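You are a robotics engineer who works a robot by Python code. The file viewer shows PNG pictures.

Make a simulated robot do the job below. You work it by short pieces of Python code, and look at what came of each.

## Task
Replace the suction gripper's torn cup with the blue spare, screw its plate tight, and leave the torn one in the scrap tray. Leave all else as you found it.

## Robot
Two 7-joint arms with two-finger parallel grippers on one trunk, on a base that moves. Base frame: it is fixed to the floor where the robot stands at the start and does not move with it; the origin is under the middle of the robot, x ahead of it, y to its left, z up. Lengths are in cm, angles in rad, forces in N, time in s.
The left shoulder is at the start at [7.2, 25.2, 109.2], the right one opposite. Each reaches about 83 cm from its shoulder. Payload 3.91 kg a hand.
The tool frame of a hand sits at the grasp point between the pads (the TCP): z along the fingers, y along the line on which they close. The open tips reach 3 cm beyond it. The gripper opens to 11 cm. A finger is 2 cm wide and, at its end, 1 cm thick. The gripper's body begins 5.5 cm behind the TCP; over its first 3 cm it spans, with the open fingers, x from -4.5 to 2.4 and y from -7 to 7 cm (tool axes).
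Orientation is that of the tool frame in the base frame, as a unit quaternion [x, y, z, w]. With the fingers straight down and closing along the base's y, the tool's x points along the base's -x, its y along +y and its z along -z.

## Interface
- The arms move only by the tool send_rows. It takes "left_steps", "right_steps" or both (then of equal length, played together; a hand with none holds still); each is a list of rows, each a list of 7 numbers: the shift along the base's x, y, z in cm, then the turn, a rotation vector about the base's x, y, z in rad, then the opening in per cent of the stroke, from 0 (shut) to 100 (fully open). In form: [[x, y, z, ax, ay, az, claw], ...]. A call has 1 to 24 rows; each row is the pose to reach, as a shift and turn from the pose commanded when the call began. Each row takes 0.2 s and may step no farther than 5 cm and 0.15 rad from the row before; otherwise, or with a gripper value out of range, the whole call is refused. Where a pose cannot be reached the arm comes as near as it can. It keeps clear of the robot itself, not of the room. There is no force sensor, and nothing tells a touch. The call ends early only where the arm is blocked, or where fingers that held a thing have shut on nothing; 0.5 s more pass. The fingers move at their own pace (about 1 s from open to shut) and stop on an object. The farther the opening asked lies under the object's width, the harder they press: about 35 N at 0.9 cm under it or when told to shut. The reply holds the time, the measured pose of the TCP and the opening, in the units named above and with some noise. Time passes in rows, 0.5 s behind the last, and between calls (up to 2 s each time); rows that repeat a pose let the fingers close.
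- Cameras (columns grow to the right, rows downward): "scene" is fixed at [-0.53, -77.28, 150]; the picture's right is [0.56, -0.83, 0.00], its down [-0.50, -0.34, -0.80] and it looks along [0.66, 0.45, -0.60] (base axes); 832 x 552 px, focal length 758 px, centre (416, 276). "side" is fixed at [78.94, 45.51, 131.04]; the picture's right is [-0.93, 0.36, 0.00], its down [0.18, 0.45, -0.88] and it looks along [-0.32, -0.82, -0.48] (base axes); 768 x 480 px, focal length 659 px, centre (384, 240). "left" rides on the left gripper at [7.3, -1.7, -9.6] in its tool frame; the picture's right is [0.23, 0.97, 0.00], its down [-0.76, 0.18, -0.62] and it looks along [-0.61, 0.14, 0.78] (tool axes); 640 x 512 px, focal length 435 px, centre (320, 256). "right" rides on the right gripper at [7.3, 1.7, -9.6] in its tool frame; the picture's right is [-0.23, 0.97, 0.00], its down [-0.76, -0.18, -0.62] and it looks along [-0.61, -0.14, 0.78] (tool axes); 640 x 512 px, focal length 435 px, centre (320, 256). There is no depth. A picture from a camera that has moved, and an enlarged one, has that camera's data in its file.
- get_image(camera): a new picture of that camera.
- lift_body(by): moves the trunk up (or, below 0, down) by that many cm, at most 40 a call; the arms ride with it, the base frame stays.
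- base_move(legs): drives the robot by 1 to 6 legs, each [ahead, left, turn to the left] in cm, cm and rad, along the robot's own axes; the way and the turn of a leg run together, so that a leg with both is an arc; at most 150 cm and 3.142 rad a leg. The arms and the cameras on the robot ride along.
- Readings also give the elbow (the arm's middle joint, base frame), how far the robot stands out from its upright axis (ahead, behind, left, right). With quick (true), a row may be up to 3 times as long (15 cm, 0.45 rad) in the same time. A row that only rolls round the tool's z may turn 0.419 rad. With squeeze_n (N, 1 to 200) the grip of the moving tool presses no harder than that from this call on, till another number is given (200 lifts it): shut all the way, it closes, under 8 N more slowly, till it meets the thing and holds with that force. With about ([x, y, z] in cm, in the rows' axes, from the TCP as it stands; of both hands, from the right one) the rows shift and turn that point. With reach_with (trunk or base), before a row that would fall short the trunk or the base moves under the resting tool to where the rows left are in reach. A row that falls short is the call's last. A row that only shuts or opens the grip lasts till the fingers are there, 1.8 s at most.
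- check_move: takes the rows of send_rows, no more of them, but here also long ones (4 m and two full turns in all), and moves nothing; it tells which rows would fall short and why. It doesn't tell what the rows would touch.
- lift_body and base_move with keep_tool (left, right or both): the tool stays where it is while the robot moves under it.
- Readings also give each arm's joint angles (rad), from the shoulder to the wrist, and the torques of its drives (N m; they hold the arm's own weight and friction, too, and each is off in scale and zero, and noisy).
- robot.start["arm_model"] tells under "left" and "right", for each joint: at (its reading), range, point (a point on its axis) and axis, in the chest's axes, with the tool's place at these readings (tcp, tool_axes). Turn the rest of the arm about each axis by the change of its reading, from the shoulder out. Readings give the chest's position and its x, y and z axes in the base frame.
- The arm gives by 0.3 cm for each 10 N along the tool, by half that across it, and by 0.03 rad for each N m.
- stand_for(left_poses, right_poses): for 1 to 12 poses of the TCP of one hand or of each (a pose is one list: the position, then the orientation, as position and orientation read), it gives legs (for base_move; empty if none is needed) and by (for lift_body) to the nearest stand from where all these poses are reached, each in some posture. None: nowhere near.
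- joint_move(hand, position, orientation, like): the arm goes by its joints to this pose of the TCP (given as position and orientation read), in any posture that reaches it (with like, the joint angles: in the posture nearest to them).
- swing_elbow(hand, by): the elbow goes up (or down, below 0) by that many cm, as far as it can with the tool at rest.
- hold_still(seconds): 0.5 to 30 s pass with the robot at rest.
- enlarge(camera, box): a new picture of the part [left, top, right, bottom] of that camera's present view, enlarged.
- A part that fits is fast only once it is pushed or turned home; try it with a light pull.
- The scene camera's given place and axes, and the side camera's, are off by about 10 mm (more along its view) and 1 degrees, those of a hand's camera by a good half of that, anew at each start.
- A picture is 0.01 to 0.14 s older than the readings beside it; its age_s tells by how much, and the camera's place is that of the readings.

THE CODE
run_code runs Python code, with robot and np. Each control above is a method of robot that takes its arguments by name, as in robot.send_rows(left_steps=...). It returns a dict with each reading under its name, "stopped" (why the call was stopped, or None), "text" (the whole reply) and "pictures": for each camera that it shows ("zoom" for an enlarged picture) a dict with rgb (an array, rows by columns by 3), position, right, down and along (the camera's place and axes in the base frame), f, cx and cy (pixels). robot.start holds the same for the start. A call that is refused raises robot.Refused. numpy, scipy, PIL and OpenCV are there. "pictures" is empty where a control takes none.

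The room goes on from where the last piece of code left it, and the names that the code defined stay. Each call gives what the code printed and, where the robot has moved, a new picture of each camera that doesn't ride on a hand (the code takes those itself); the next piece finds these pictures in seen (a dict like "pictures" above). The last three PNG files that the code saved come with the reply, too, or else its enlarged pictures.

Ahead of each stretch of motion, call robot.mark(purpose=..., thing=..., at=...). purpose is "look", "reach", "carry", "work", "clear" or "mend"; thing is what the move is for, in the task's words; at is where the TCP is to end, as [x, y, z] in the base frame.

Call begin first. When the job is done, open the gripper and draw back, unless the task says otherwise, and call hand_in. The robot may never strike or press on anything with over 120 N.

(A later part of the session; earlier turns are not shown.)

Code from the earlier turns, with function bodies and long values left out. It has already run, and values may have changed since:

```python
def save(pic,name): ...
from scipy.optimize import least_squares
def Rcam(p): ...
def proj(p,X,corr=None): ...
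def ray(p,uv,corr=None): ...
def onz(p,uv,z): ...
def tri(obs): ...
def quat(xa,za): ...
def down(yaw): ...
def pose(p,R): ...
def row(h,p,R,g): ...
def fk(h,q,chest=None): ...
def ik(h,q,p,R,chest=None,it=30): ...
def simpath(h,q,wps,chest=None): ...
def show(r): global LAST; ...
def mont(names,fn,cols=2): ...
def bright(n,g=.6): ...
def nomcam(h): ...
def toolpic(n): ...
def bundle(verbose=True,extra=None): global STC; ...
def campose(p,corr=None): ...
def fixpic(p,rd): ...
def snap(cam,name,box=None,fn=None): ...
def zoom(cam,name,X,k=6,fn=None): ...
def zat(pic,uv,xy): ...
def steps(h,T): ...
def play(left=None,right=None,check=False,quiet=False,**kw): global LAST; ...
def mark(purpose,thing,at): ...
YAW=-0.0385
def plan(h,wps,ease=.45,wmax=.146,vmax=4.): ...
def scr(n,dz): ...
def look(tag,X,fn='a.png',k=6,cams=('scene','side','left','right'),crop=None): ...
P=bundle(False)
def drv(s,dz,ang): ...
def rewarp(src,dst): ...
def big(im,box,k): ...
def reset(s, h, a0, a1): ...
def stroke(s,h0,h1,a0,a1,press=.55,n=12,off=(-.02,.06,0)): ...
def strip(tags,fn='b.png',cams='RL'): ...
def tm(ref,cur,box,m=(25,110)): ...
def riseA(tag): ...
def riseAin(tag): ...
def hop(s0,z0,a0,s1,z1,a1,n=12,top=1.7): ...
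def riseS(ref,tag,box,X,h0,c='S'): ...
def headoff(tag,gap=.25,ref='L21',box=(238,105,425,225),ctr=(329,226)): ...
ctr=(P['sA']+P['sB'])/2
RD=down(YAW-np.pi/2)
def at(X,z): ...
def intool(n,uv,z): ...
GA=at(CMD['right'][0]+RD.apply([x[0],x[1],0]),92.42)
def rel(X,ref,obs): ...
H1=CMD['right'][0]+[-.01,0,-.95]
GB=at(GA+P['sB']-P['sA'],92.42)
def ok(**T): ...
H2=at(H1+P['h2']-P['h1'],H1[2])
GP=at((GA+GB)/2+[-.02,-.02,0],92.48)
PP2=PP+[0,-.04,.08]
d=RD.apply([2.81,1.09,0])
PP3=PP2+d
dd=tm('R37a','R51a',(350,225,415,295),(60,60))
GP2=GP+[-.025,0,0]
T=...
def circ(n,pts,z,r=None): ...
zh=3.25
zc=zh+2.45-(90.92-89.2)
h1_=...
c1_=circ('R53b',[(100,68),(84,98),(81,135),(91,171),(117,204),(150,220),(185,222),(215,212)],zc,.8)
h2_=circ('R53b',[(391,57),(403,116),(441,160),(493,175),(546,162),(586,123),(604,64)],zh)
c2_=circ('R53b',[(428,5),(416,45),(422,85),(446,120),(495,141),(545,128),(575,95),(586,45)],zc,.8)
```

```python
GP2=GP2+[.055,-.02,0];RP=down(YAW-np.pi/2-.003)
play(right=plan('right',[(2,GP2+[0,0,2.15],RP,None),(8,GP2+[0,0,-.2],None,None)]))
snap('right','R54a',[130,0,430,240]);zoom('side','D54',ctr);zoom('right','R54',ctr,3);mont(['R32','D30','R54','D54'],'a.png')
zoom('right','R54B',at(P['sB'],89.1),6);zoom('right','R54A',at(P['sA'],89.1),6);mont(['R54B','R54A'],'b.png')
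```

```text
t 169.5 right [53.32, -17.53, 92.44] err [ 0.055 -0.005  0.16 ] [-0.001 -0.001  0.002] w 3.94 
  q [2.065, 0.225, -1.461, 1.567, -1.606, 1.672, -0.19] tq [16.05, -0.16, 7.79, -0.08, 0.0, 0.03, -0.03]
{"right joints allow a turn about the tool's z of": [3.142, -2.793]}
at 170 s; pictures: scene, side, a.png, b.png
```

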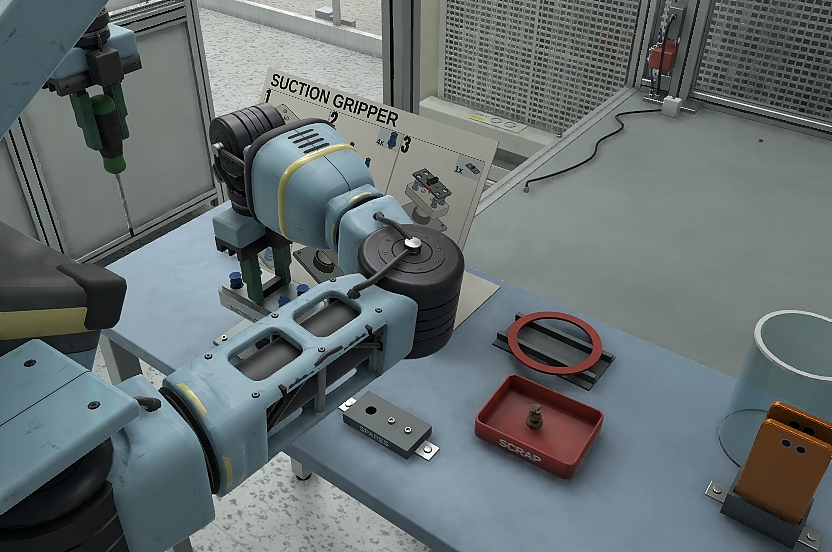

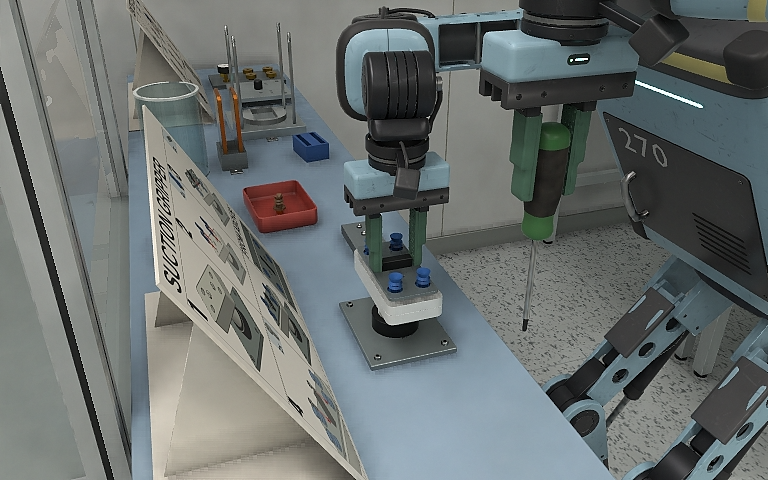

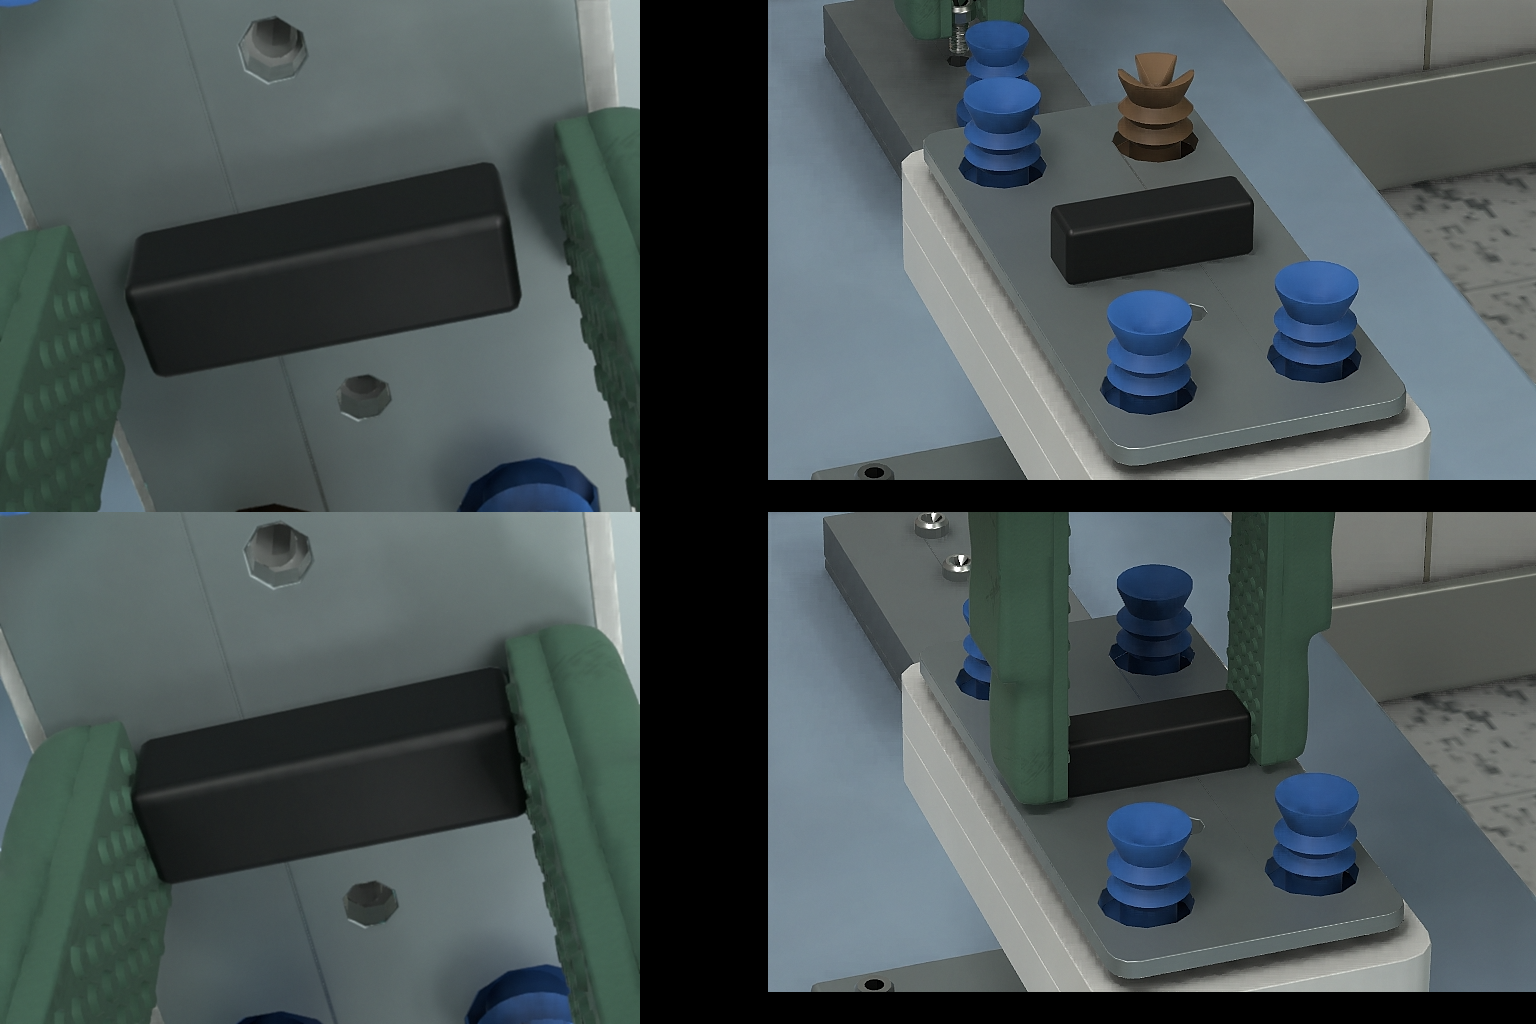

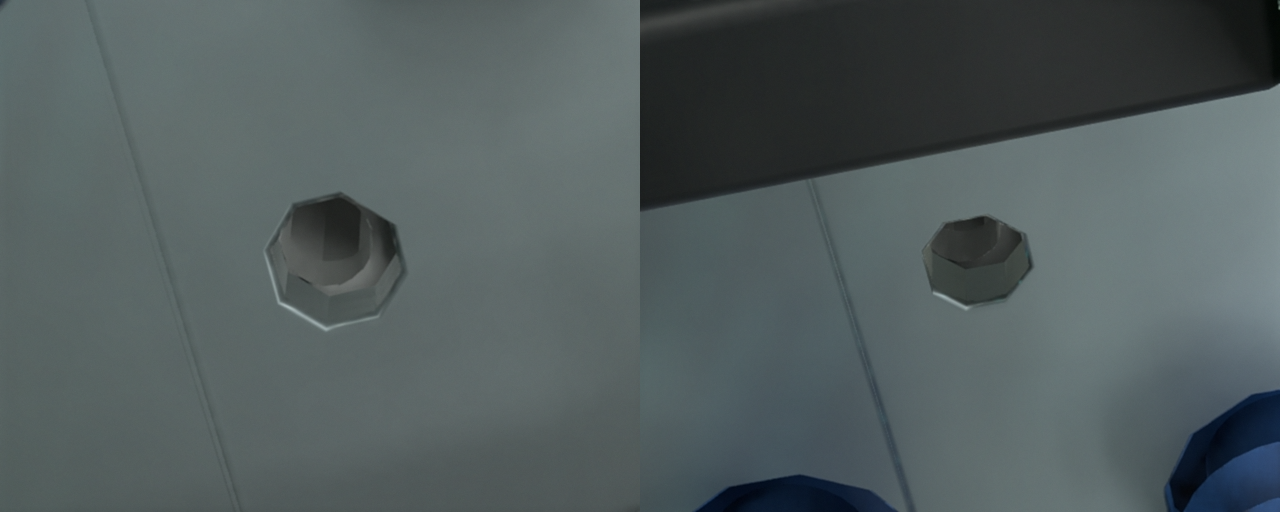

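```python
GP2=GP2+[-.06,-.012,0]
mark('work','plate',GP2)
play(right=plan('right',[(2,GP2+[0,0,-.03],None,None)]))
zoom('side','D55',ctr);zoom('right','R55B',at(P['sB'],89.1),6);zoom('right','R55A',at(P['sA'],89.1),6);mont(['R55B','R55A'],'b.png')
for n in('D54','D55'):print(tm('D30',n,(330,410,420,462),(10,10)),tm('D30',n,(590,375,640,415),(10,10)),tm('D30',n,(380,172,455,215),(10,10)))
mont([big(rewarp(n,'D30'),(300,250,680,480),2) for n in('D30','D55')],'a.png')
```

```text
t 170.1 right [53.31, -17.61, 92.44] err [ 0.105 -0.073 -0.01 ] [-0.001 -0.001  0.002] w 3.94 
  q [2.065, 0.229, -1.461, 1.573, -1.606, 1.672, -0.187] tq [17.14, 0.04, 8.36, -0.03, 0.05, 0.15, -0.01]
{"right joints allow a turn about the tool's z of": [3.142, -2.793]}
(array([-2,  1]), 0.9463746547698975) (array([-2,  1]), 0.5847420692443848) (array([-6,  2]), 0.97365403175354)
(array([ 1, -1]), 0.9354827404022217) (array([ 2, -1]), 0.5008503198623657) (array([-7,  1]), 0.9690566658973694)
at 170 s; pictures: scene, side, b.png, a.png
```

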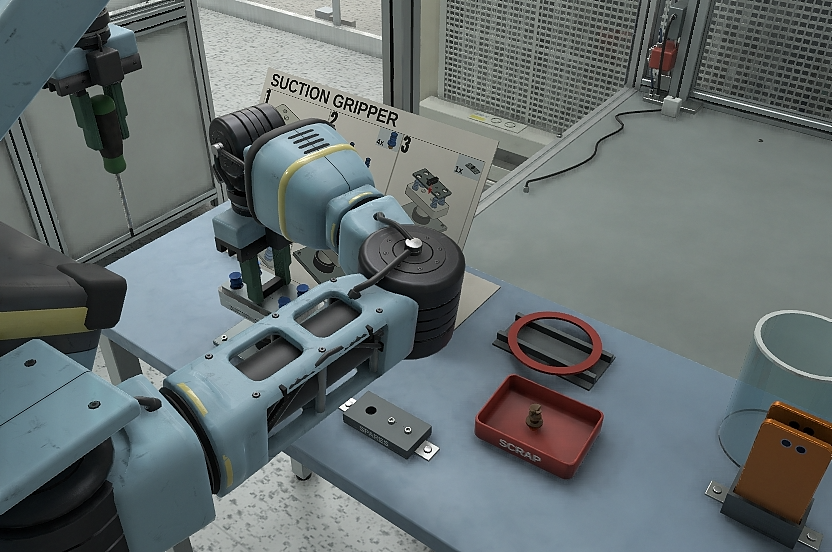

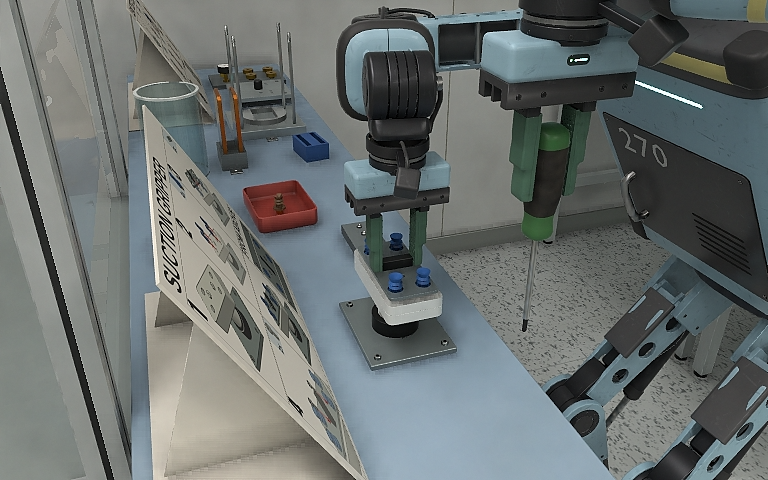

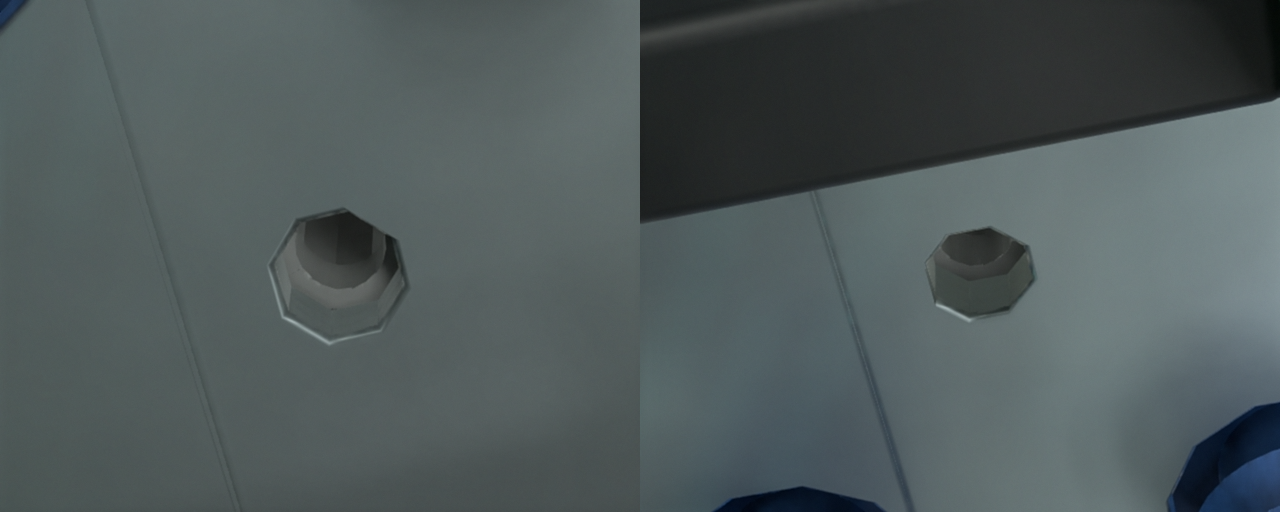

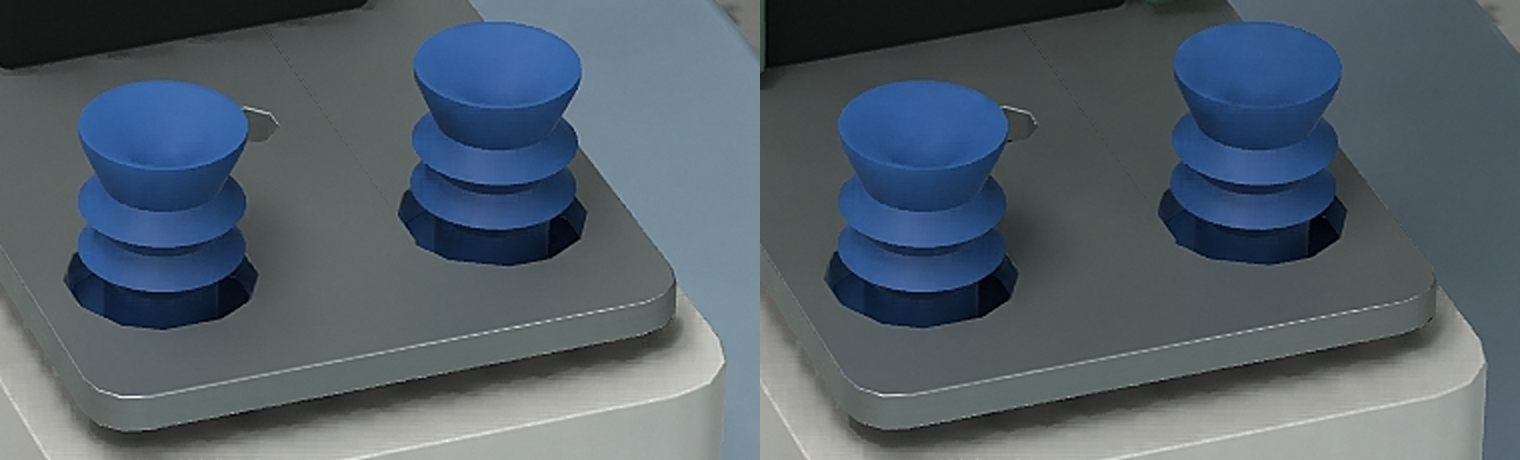

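```python
mark('clear','plate',GP2+[0,0,3])
play(right=plan('right',[(1,None,None,5.0)]))
G2=at(H2+[-.01,0,0],84.67)
T=plan('right',[(3,at(GP2,95.2),None,None),(4,[51.5,-27,95.2],RD,3),(6,at(G2,88.3),None,1.9),(5,G2,None,1.8)])
ok(right=T);mark('reach','second screw',G2);play(right=T)
look('56',P['h2']+[0,0,.7],'a.png',k=6,cams=('side',),crop=2);zoom('right','R56',P['h2']+[0,0,.4],5);mont(['R56','D56'],'a.png');look('57',ctr,'b.png',k=6,cams=('scene','side'))
print(proj(toolpic('R56'),[0,0,2.61]))
```

```text
t 170.7 right [53.31, -17.63, 92.43] err [ 0.105 -0.093 -0.02 ] [ 0.     0.    -0.001] w 5.01 
  q [2.065, 0.229, -1.461, 1.573, -1.606, 1.672, -0.187] tq [17.23, -0.41, 8.77, -0.12, 0.04, 0.01, -0.04]
{"right joints allow a turn about the tool's z of": [3.142, -2.793]}
t 174.7 right [49.33, -40.13, 84.82] err [-0.06  -0.024  0.15 ] [0.    0.003 0.002] w 1.91 
  q [1.89, 0.895, -1.48, 2.005, -1.721, 1.56, -0.428] tq [13.33, 0.82, 8.25, 0.61, -0.04, -0.05, -0.02]
{"right joints allow a turn about the tool's z of": [3.491, -2.443]}
[318.468 262.945]
at 175 s; pictures: scene, side, a.png, b.png
```

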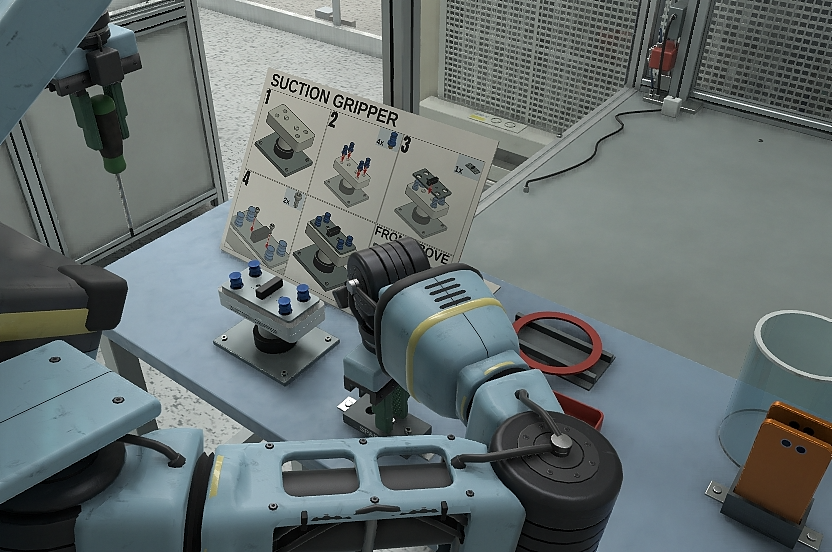

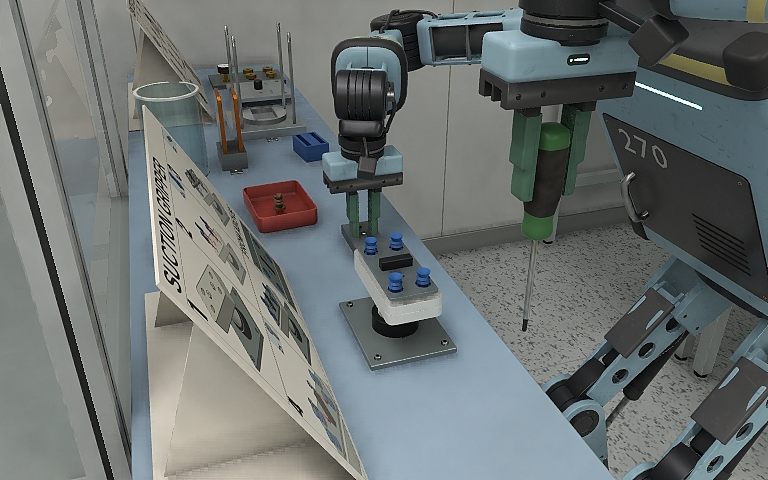

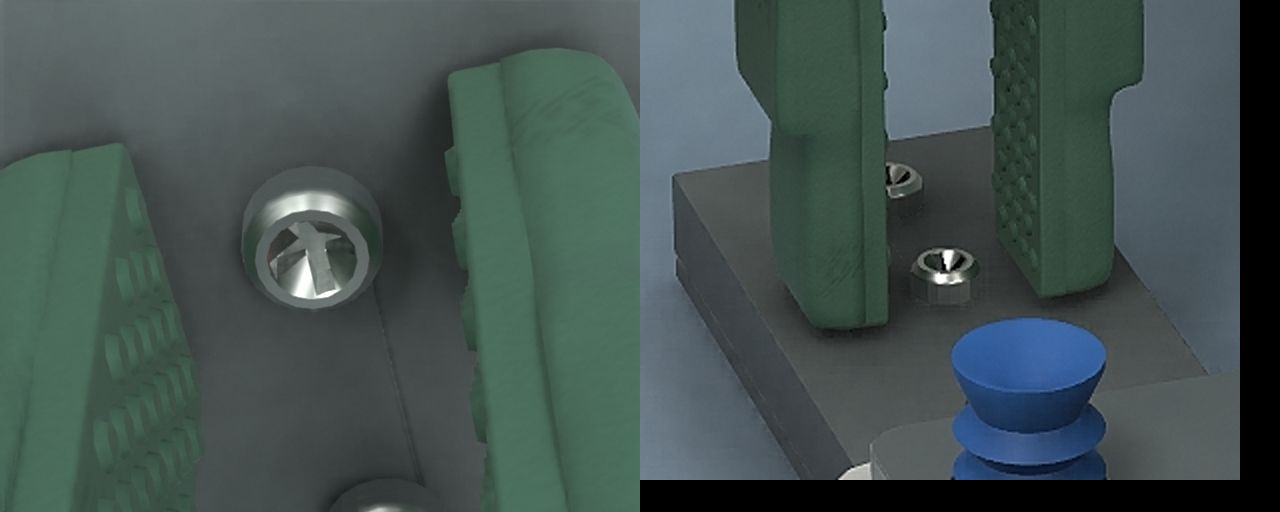

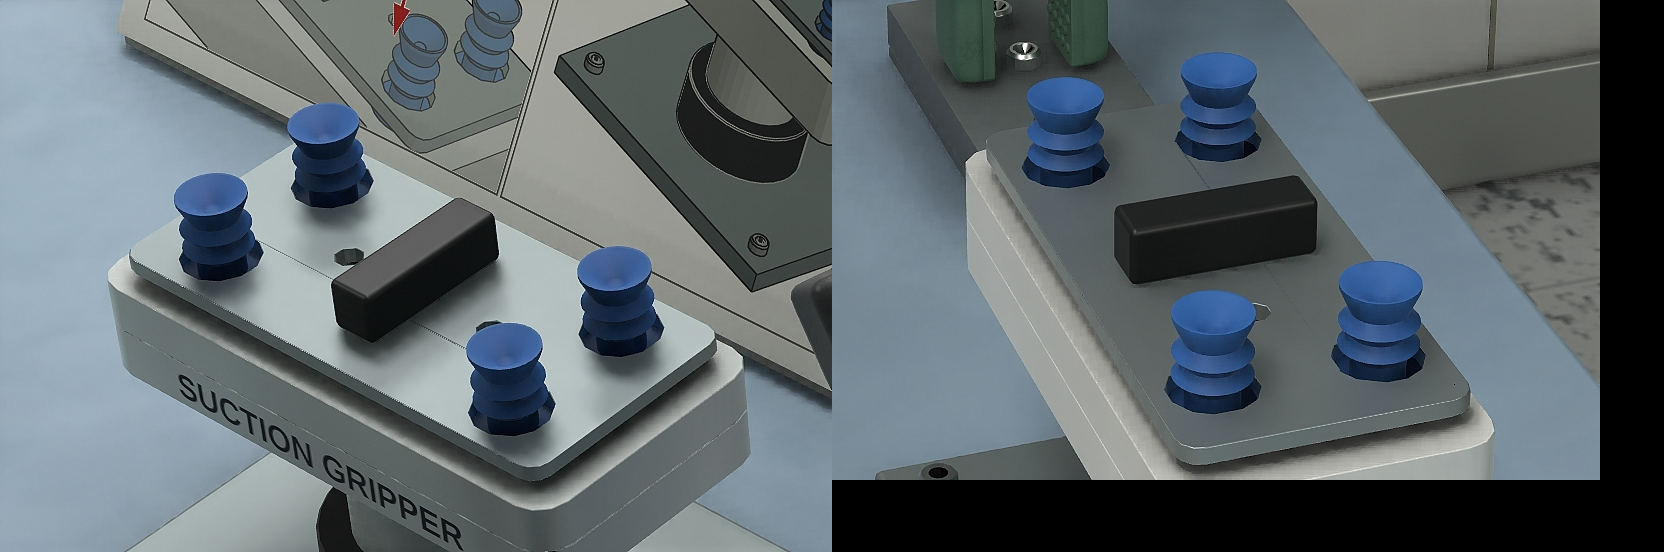

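```python
r=play(right=plan('right',[(1,None,None,0)]),squeeze_n=20)
zoom('right','R58',P['h2']+[0,0,.4],5)
assert .7<r['right_gripper_width']<.92
IB=at(GB+[-.02,-.02,0],92.61)
T=plan('right',[(4,G2+[-.02,0,1.7],None,None),(5,[50.3,-32,96.3],None,None),(7,at(IB,96.1),None,None),(4,at(IB,93.7),None,None)])
ok(right=T);mark('carry','second screw',IB);play(right=T)
look('59',P['sB']+[0,0,.3],'a.png',k=6,cams=('side',),crop=2);zoom('right','R59',P['sB']+[0,0,.3],5);mont(['R58','R59','D59'],'a.png')
```

```text
t 175.4 right [49.33, -40.13, 84.81] err [-0.06  -0.024  0.14 ] [0.    0.003 0.002] w 0.79 
  q [1.89, 0.895, -1.48, 2.004, -1.721, 1.56, -0.428] tq [13.69, 0.78, 8.36, 0.51, 0.05, 0.03, -0.05]
{"right joints allow a turn about the tool's z of": [3.491, -2.443]}
t 179.8 right [53.31, -15.37, 93.67] err [-0.011 -0.062 -0.03 ] [0.    0.003 0.002] w 0.74 
  q [2.087, 0.159, -1.454, 1.504, -1.588, 1.686, -0.187] tq [16.85, 0.53, 8.43, 0.03, -0.05, -0.07, 0.02]
{"right joints allow a turn about the tool's z of": [3.142, -2.793]}
at 180 s; pictures: scene, side, a.png
```

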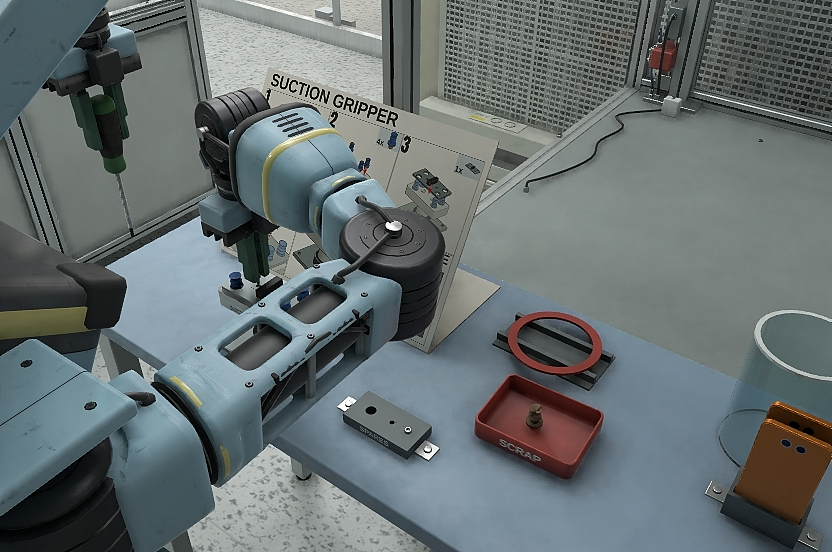

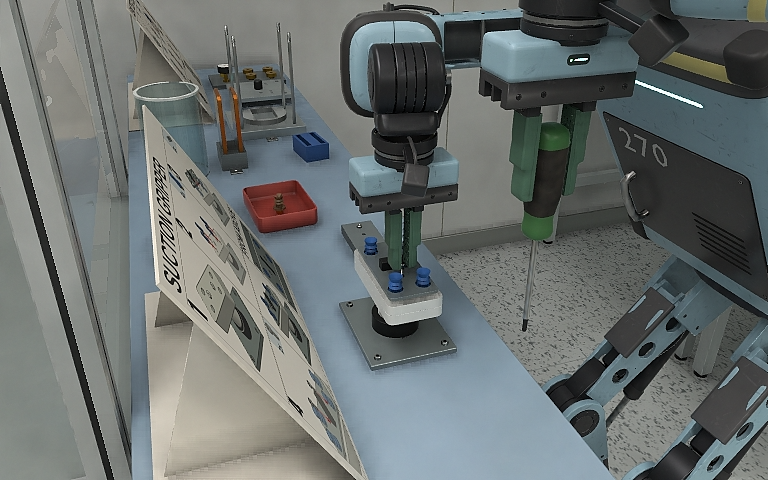

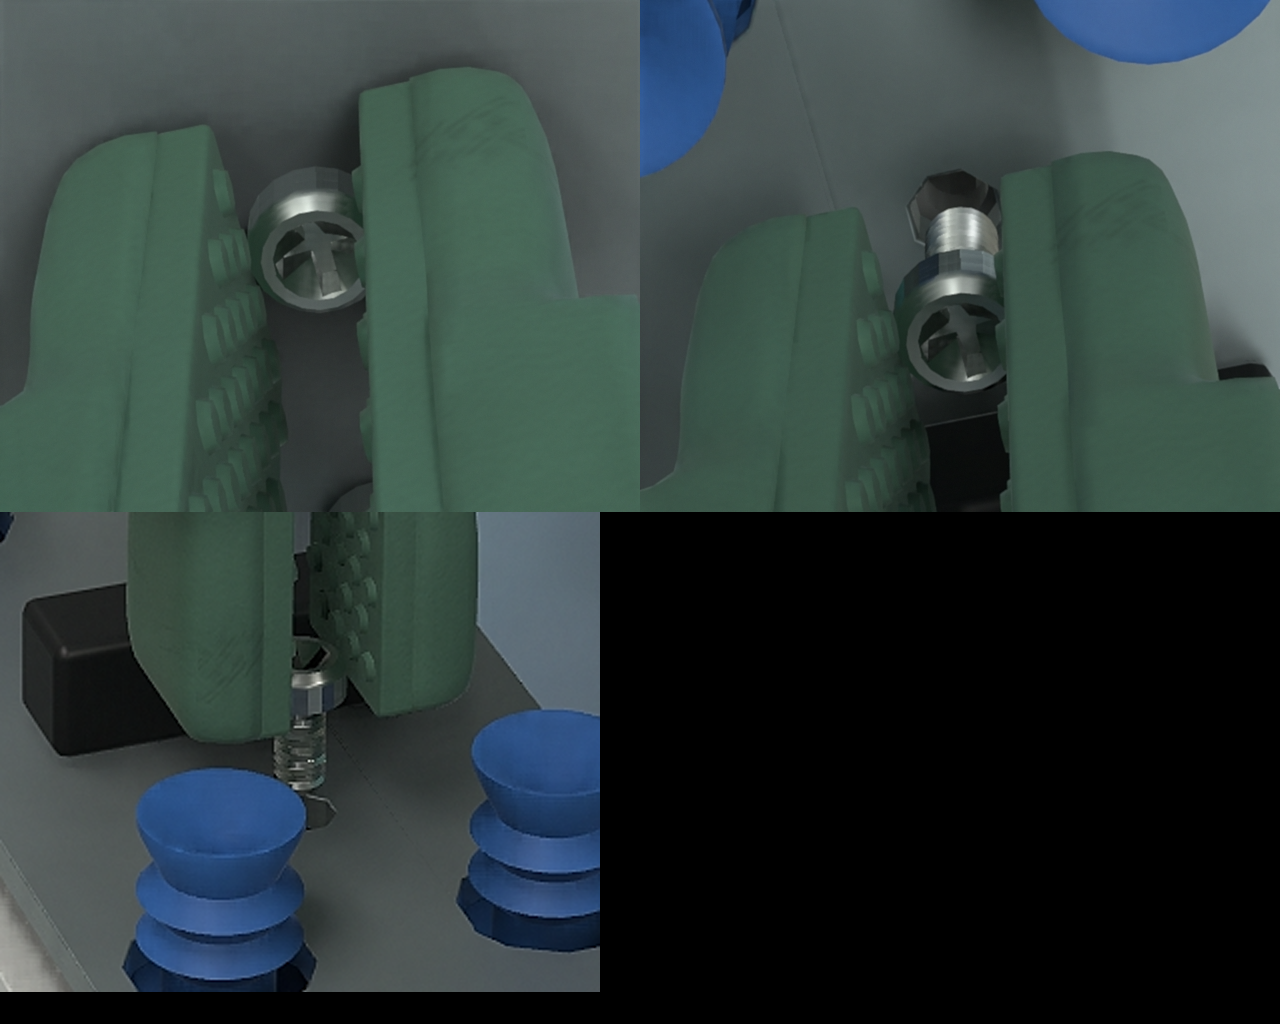

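```python
HB=at(P['sB'],89.22)
ref={'R59':(315,213),'D59':(302.5,299)}
e=rel(HB,ref,{'R59':(322,239),'D59':(300,270)});t=rel(HB,ref,{'R59':(322,343),'D59':(300,142)});print(e,t,t-e)
assert np.linalg.norm(e[:2])<.12 and np.linalg.norm((t-e)[:2])<.1
IB=IB-[e[0],e[1],0];IB[2]=93.7-(t[2]+89.22-89.96);print(IB)
play(right=plan('right',[(2,at(IB,93.5),None,None),(5,IB+[0,0,.04],None,None)]))
look('60',P['sB']+[0,0,.3],'a.png',k=6,cams=('side',),crop=2);zoom('right','R60',P['sB']+[0,0,.3],5);mont(['R60','D60'],'a.png')
```

```text
[ 0.027 -0.042  0.318] [ 0.047 -0.02   1.79 ] [0.02  0.022 1.472]
[ 53.293 -15.265  92.65 ]
t 181.5 right [53.44, -15.31, 92.61] err [ 0.147 -0.045 -0.08 ] [-0.003  0.003  0.002] w 0.74 
  q [2.072, 0.159, -1.466, 1.506, -1.604, 1.672, -0.187] tq [17.33, -0.06, 8.67, 0.08, -0.11, -0.32, 0.01]
{"right joints allow a turn about the tool's z of": [3.142, -2.793]}
at 182 s; pictures: scene, side, a.png
```

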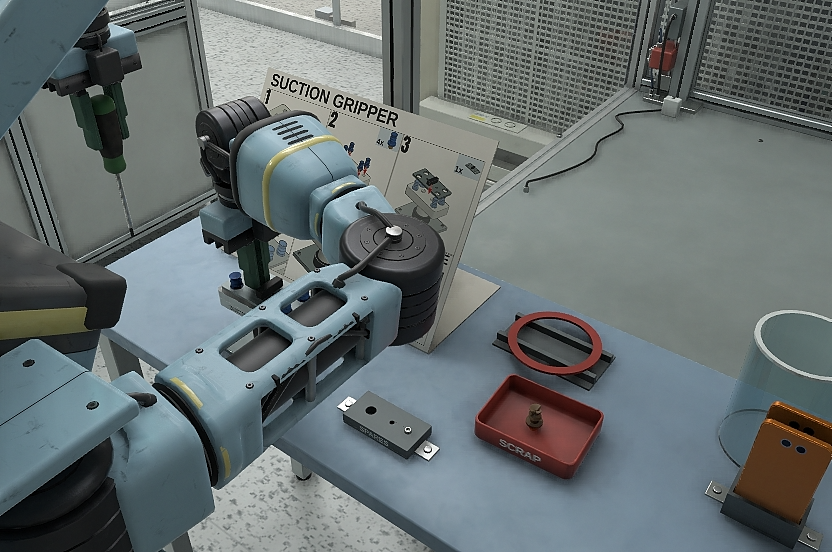

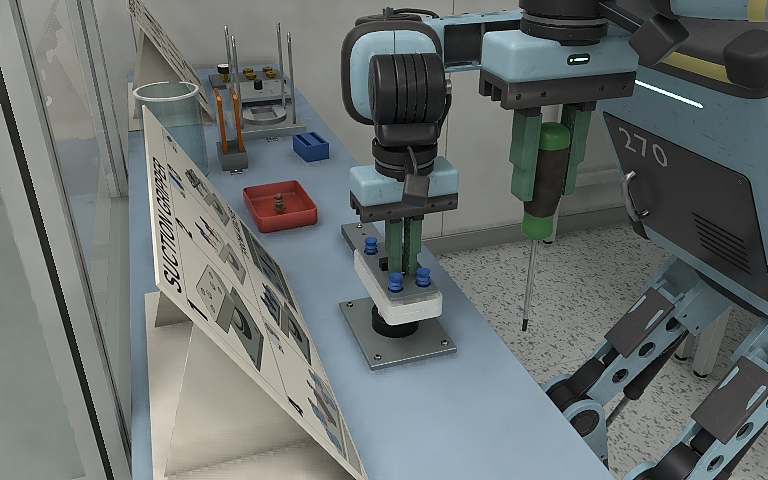

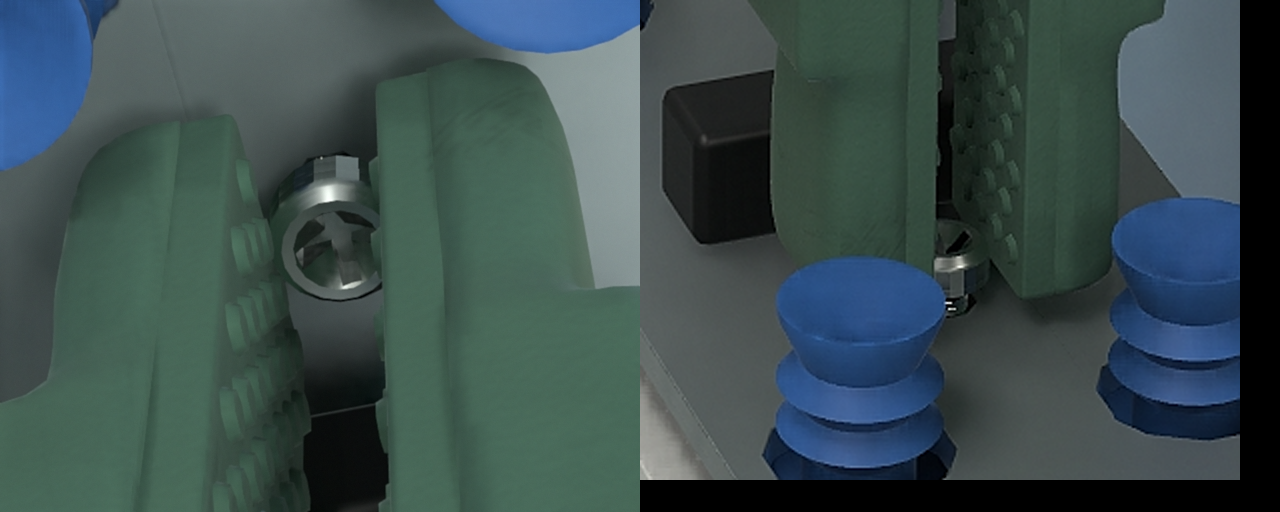

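```python
mark('clear','second screw',at(IB,95))
play(right=plan('right',[(1,None,None,1.8)]))
zoom('right','R61',P['sB']+[0,0,.3],5)
zoom('scene','S61',P['h2'],6);dd=tm('S32','S61',(485,300,540,355),(40,40));print(dd);assert abs(dd[0]).max()<=2
G1=at(H1+[-.03,0,0],84.66)
T=plan('right',[(3,at(IB,95.1),None,None),(4,[51.5,-27,95.2],None,None),(6,at(G1,88.3),None,None),(5,G1,None,None)])
ok(right=T);mark('reach','first screw',G1);play(right=T)
look('62',P['h1']+[0,0,.7],'a.png',k=6,cams=('side',),crop=2);zoom('right','R62',P['h1']+[0,0,.4],5);mont(['R62','D62','R61'],'a.png');look('63',ctr,'b.png',k=6,cams=('scene','side'))
print(proj(toolpic('R62'),[0,0,2.61]))
```

```text
t 182.1 right [53.25, -15.23, 92.71] err [-0.043  0.035  0.02 ] [-0.003  0.     0.002] w 1.86 
  q [2.072, 0.157, -1.466, 1.508, -1.604, 1.672, -0.183] tq [17.4, -0.35, 8.79, -0.13, 0.06, 0.02, -0.06]
{"right joints allow a turn about the tool's z of": [3.142, -2.793]}
(array([0, 0]), 0.9992972612380981)
t 186.1 right [49.25, -42.48, 84.54] err [-0.016  0.12  -0.12 ] [-0.003  0.003  0.002] w 1.86 
  q [1.878, 0.96, -1.471, 2.012, -1.721, 1.552, -0.483] tq [13.12, 1.81, 8.33, 0.92, 0.02, -0.04, -0.02]
{"right joints allow a turn about the tool's z of": [3.491, -2.443]}
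[313.468 222.945]
at 186 s; pictures: scene, side, a.png, b.png
```

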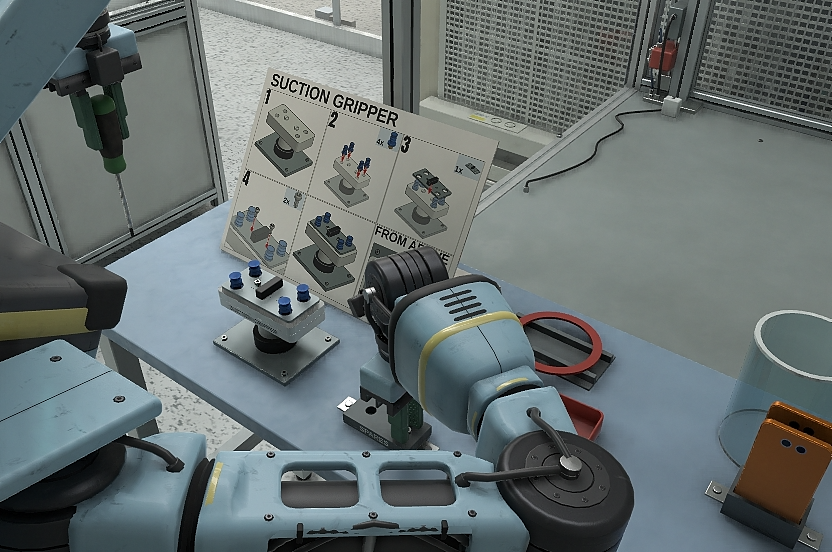

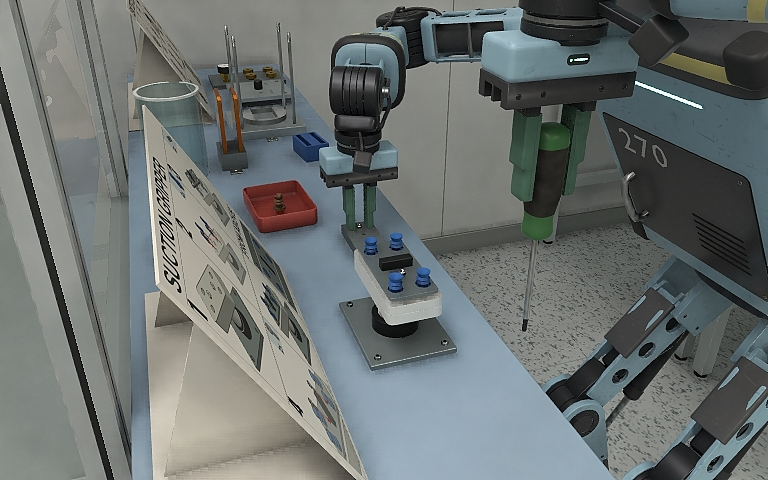

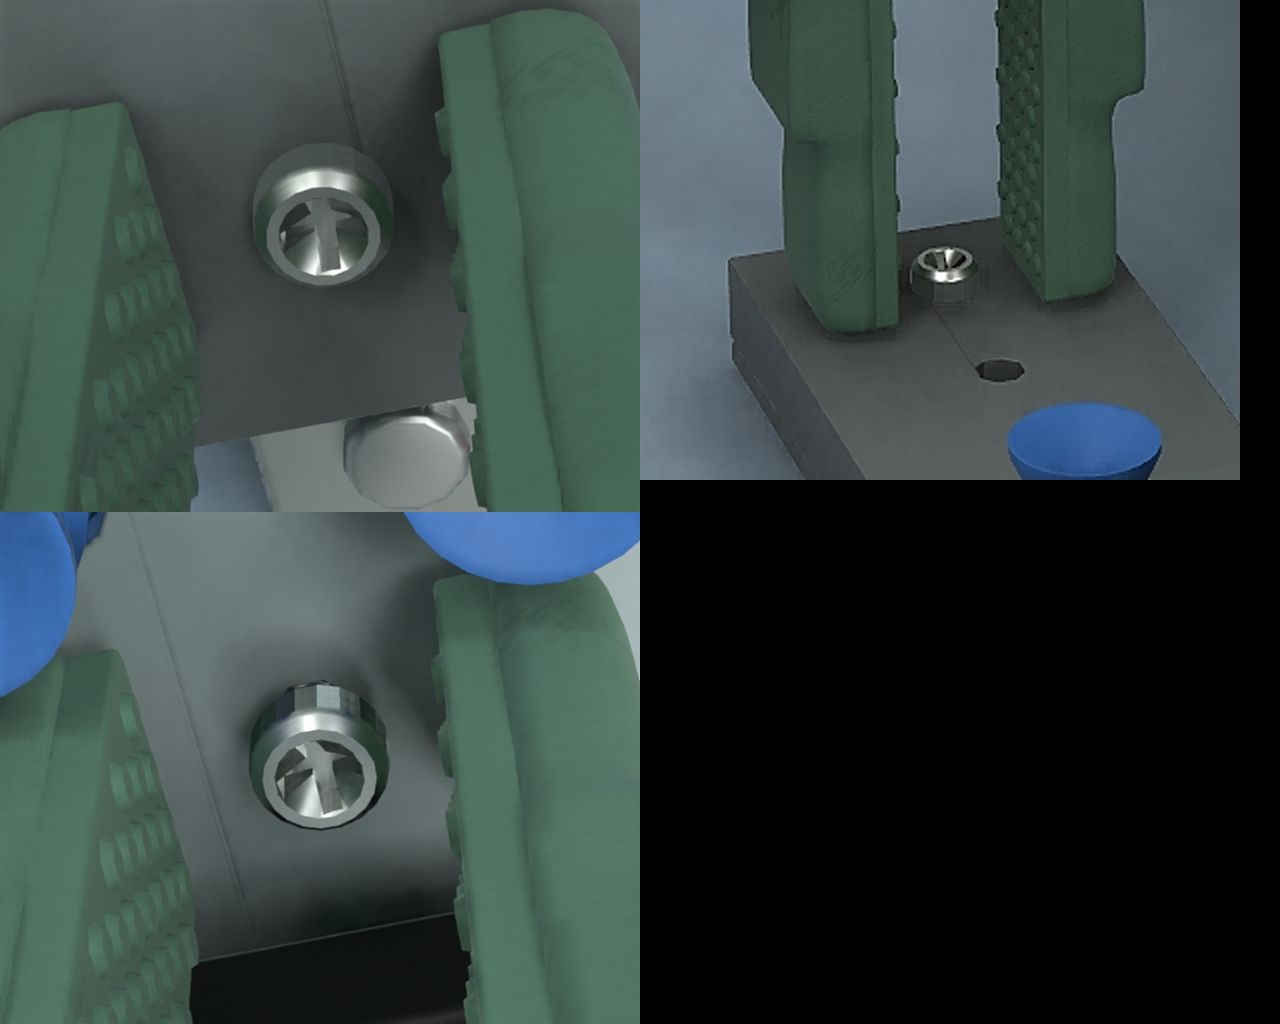

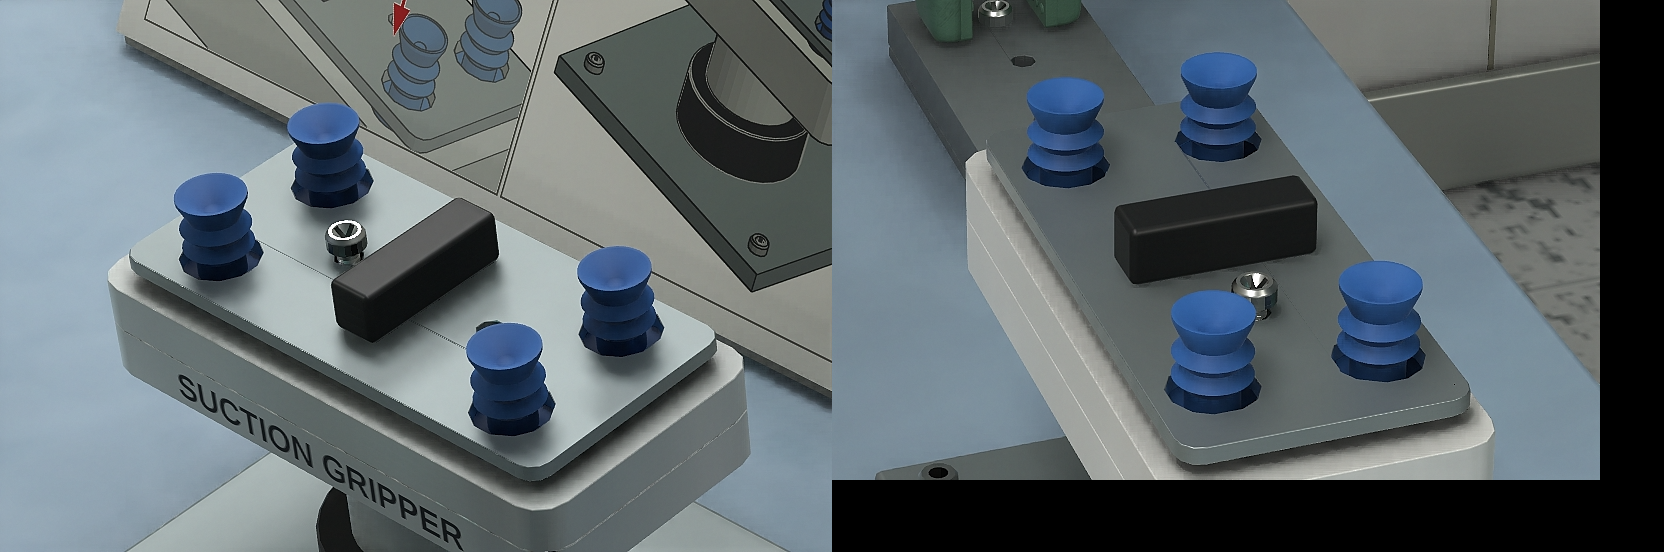

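```python
G1=G1+[.055,-.05,.01]
r=play(right=plan('right',[(1,G1,None,1.5),(1,None,None,0)]),squeeze_n=20)
zoom('right','R64',P['h1']+[0,0,.4],5)
assert .7<r['right_gripper_width']<.92
IA=at(GA+[-.02,0,0],92.65)
T=plan('right',[(4,G1+[0,0,1.7],None,None),(5,[50.3,-33,96.2],None,None),(6,at(IA,96.),None,None),(4,at(IA,93.7),None,None)])
ok(right=T);mark('carry','first screw',IA);play(right=T)
look('65',P['sA']+[0,0,.3],'a.png',k=6,cams=('side','scene'),crop=2);zoom('right','R65',P['sA']+[0,0,.3],5);mont(['R65','R64','D65','S65'],'a.png')
```

```text
t 187.1 right [49.4, -42.62, 84.66] err [ 0.079  0.03  -0.01 ] [-0.003  0.003  0.002] w 0.76 
  q [1.88, 0.962, -1.471, 2.011, -1.719, 1.552, -0.487] tq [13.39, 0.91, 8.17, 0.78, 0.1, 0.01, -0.03]
{"right joints allow a turn about the tool's z of": [3.491, -2.443]}
t 191.2 right [53.14, -19.76, 93.71] err [-0.009 -0.077  0.01 ] [-0.003  0.003  0.002] w 0.76 
  q [2.082, 0.286, -1.445, 1.621, -1.581, 1.695, -0.197] tq [17.2, 0.31, 8.83, -0.06, 0.0, -0.04, -0.03]
{"right joints allow a turn about the tool's z of": [3.142, -2.793]}
at 191 s; pictures: scene, side, a.png
```

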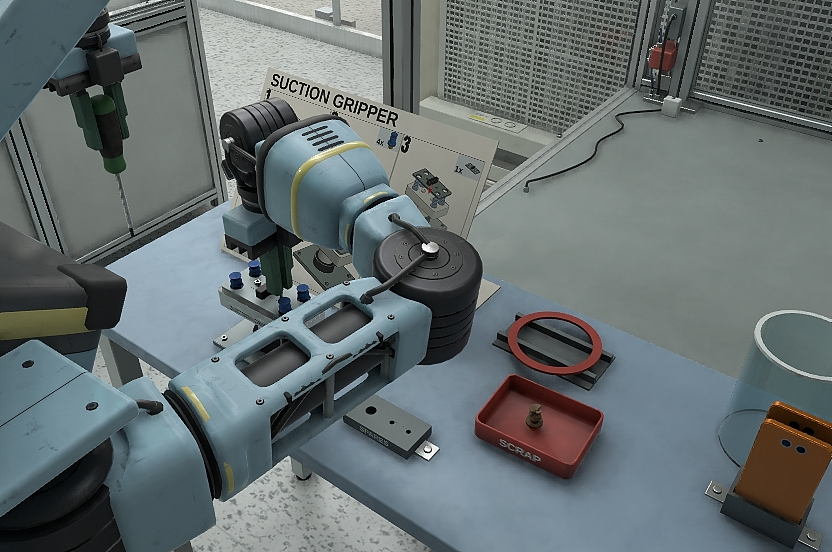

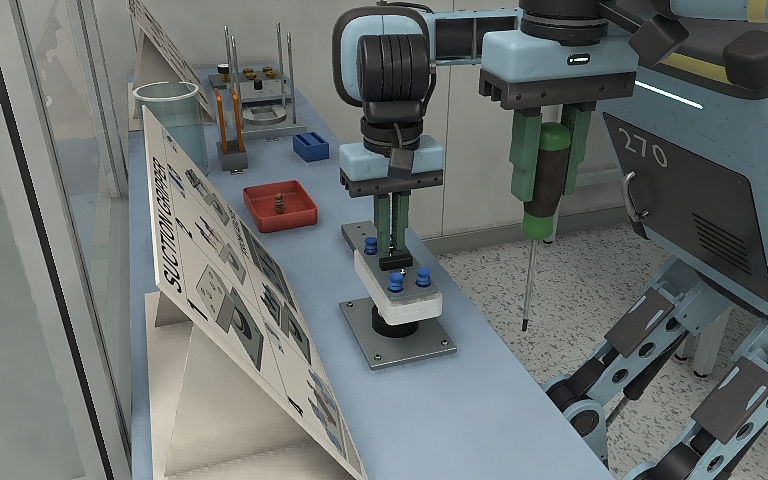

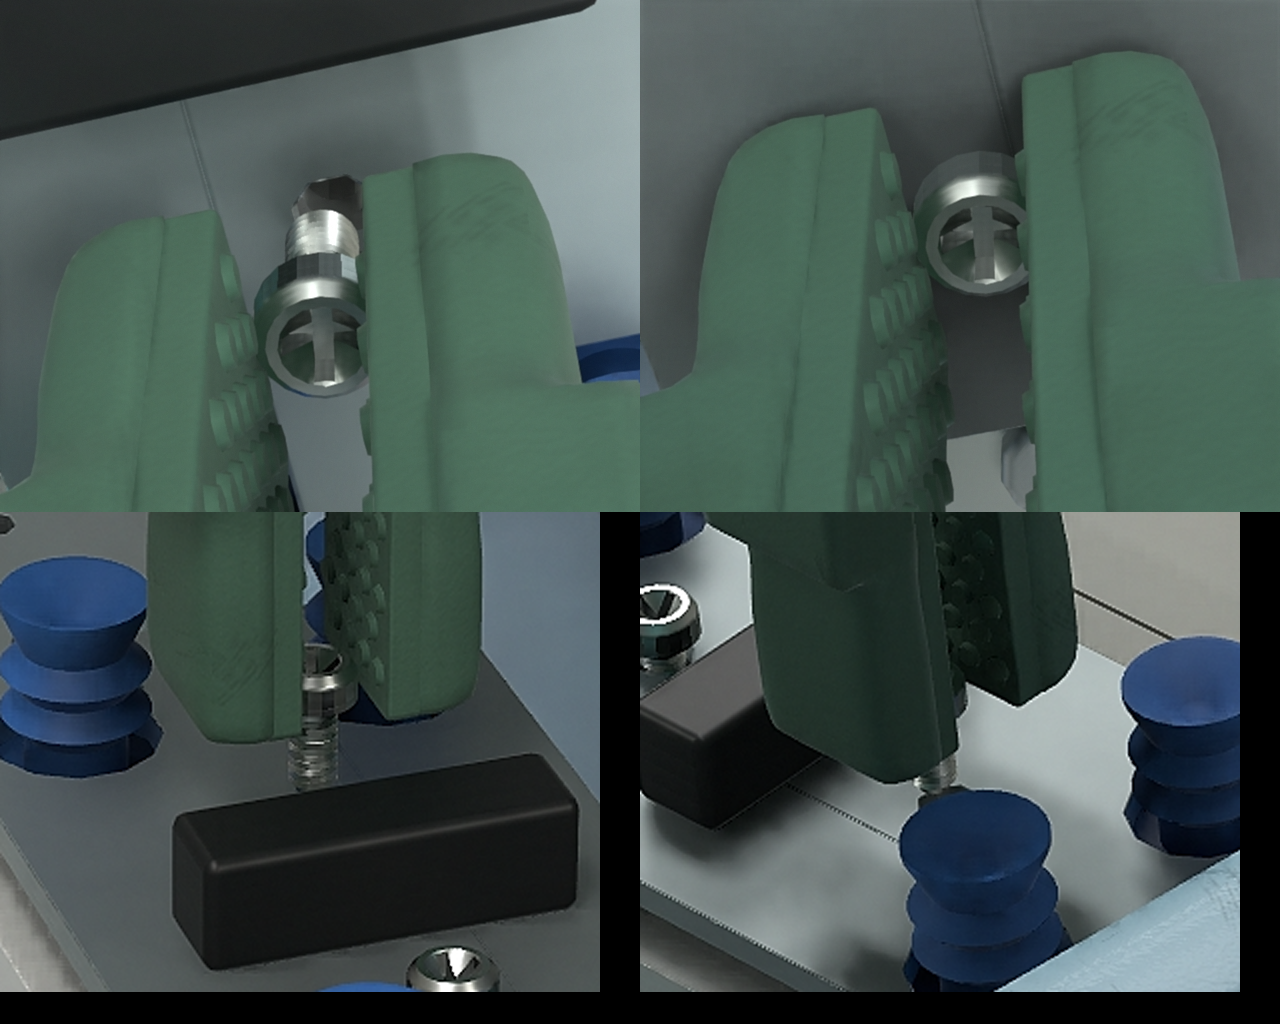

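```python
HA=at(P['sA'],89.22)+[.015,-.01,0]
ref={'R65':(337,217),'D65':proj('D65',HA)}
e=rel(HA,ref,{'R65':(322,243),'D65':(313.5,272)});t=rel(HA,ref,{'R65':(323,347),'D65':(313,147)});print(e,t,t-e)
assert np.linalg.norm(e[:2])<.16 and np.linalg.norm((t-e)[:2])<.1
m=(e+t)/2
IA=IA-[m[0]*.9,m[1],0];IA[2]=93.7-(t[2]+89.22-89.96);print(IA)
play(right=plan('right',[(2,at(IA,93.53),None,None),(5,IA+[0,0,.04],None,None)]))
look('66',P['sA']+[0,0,.3],'a.png',k=6,cams=('side',),crop=2);zoom('right','R66',P['sA']+[0,0,.3],5);mont(['R66','D66'],'a.png')
```

```text
[-0.128  0.013  0.337] [-0.097  0.056  1.835] [0.031 0.043 1.498]
[ 53.25  -19.718  92.605]
t 192.9 right [53.14, -19.67, 92.58] err [-0.11   0.048 -0.065] [-0.004  0.004 -0.001] w 0.76 
  q [2.065, 0.284, -1.456, 1.616, -1.597, 1.681, -0.204] tq [16.9, 0.11, 8.68, -0.85, -0.52, -0.47, -0.06]
{"right joints allow a turn about the tool's z of": [3.142, -2.793]}
at 193 s; pictures: scene, side, a.png
```

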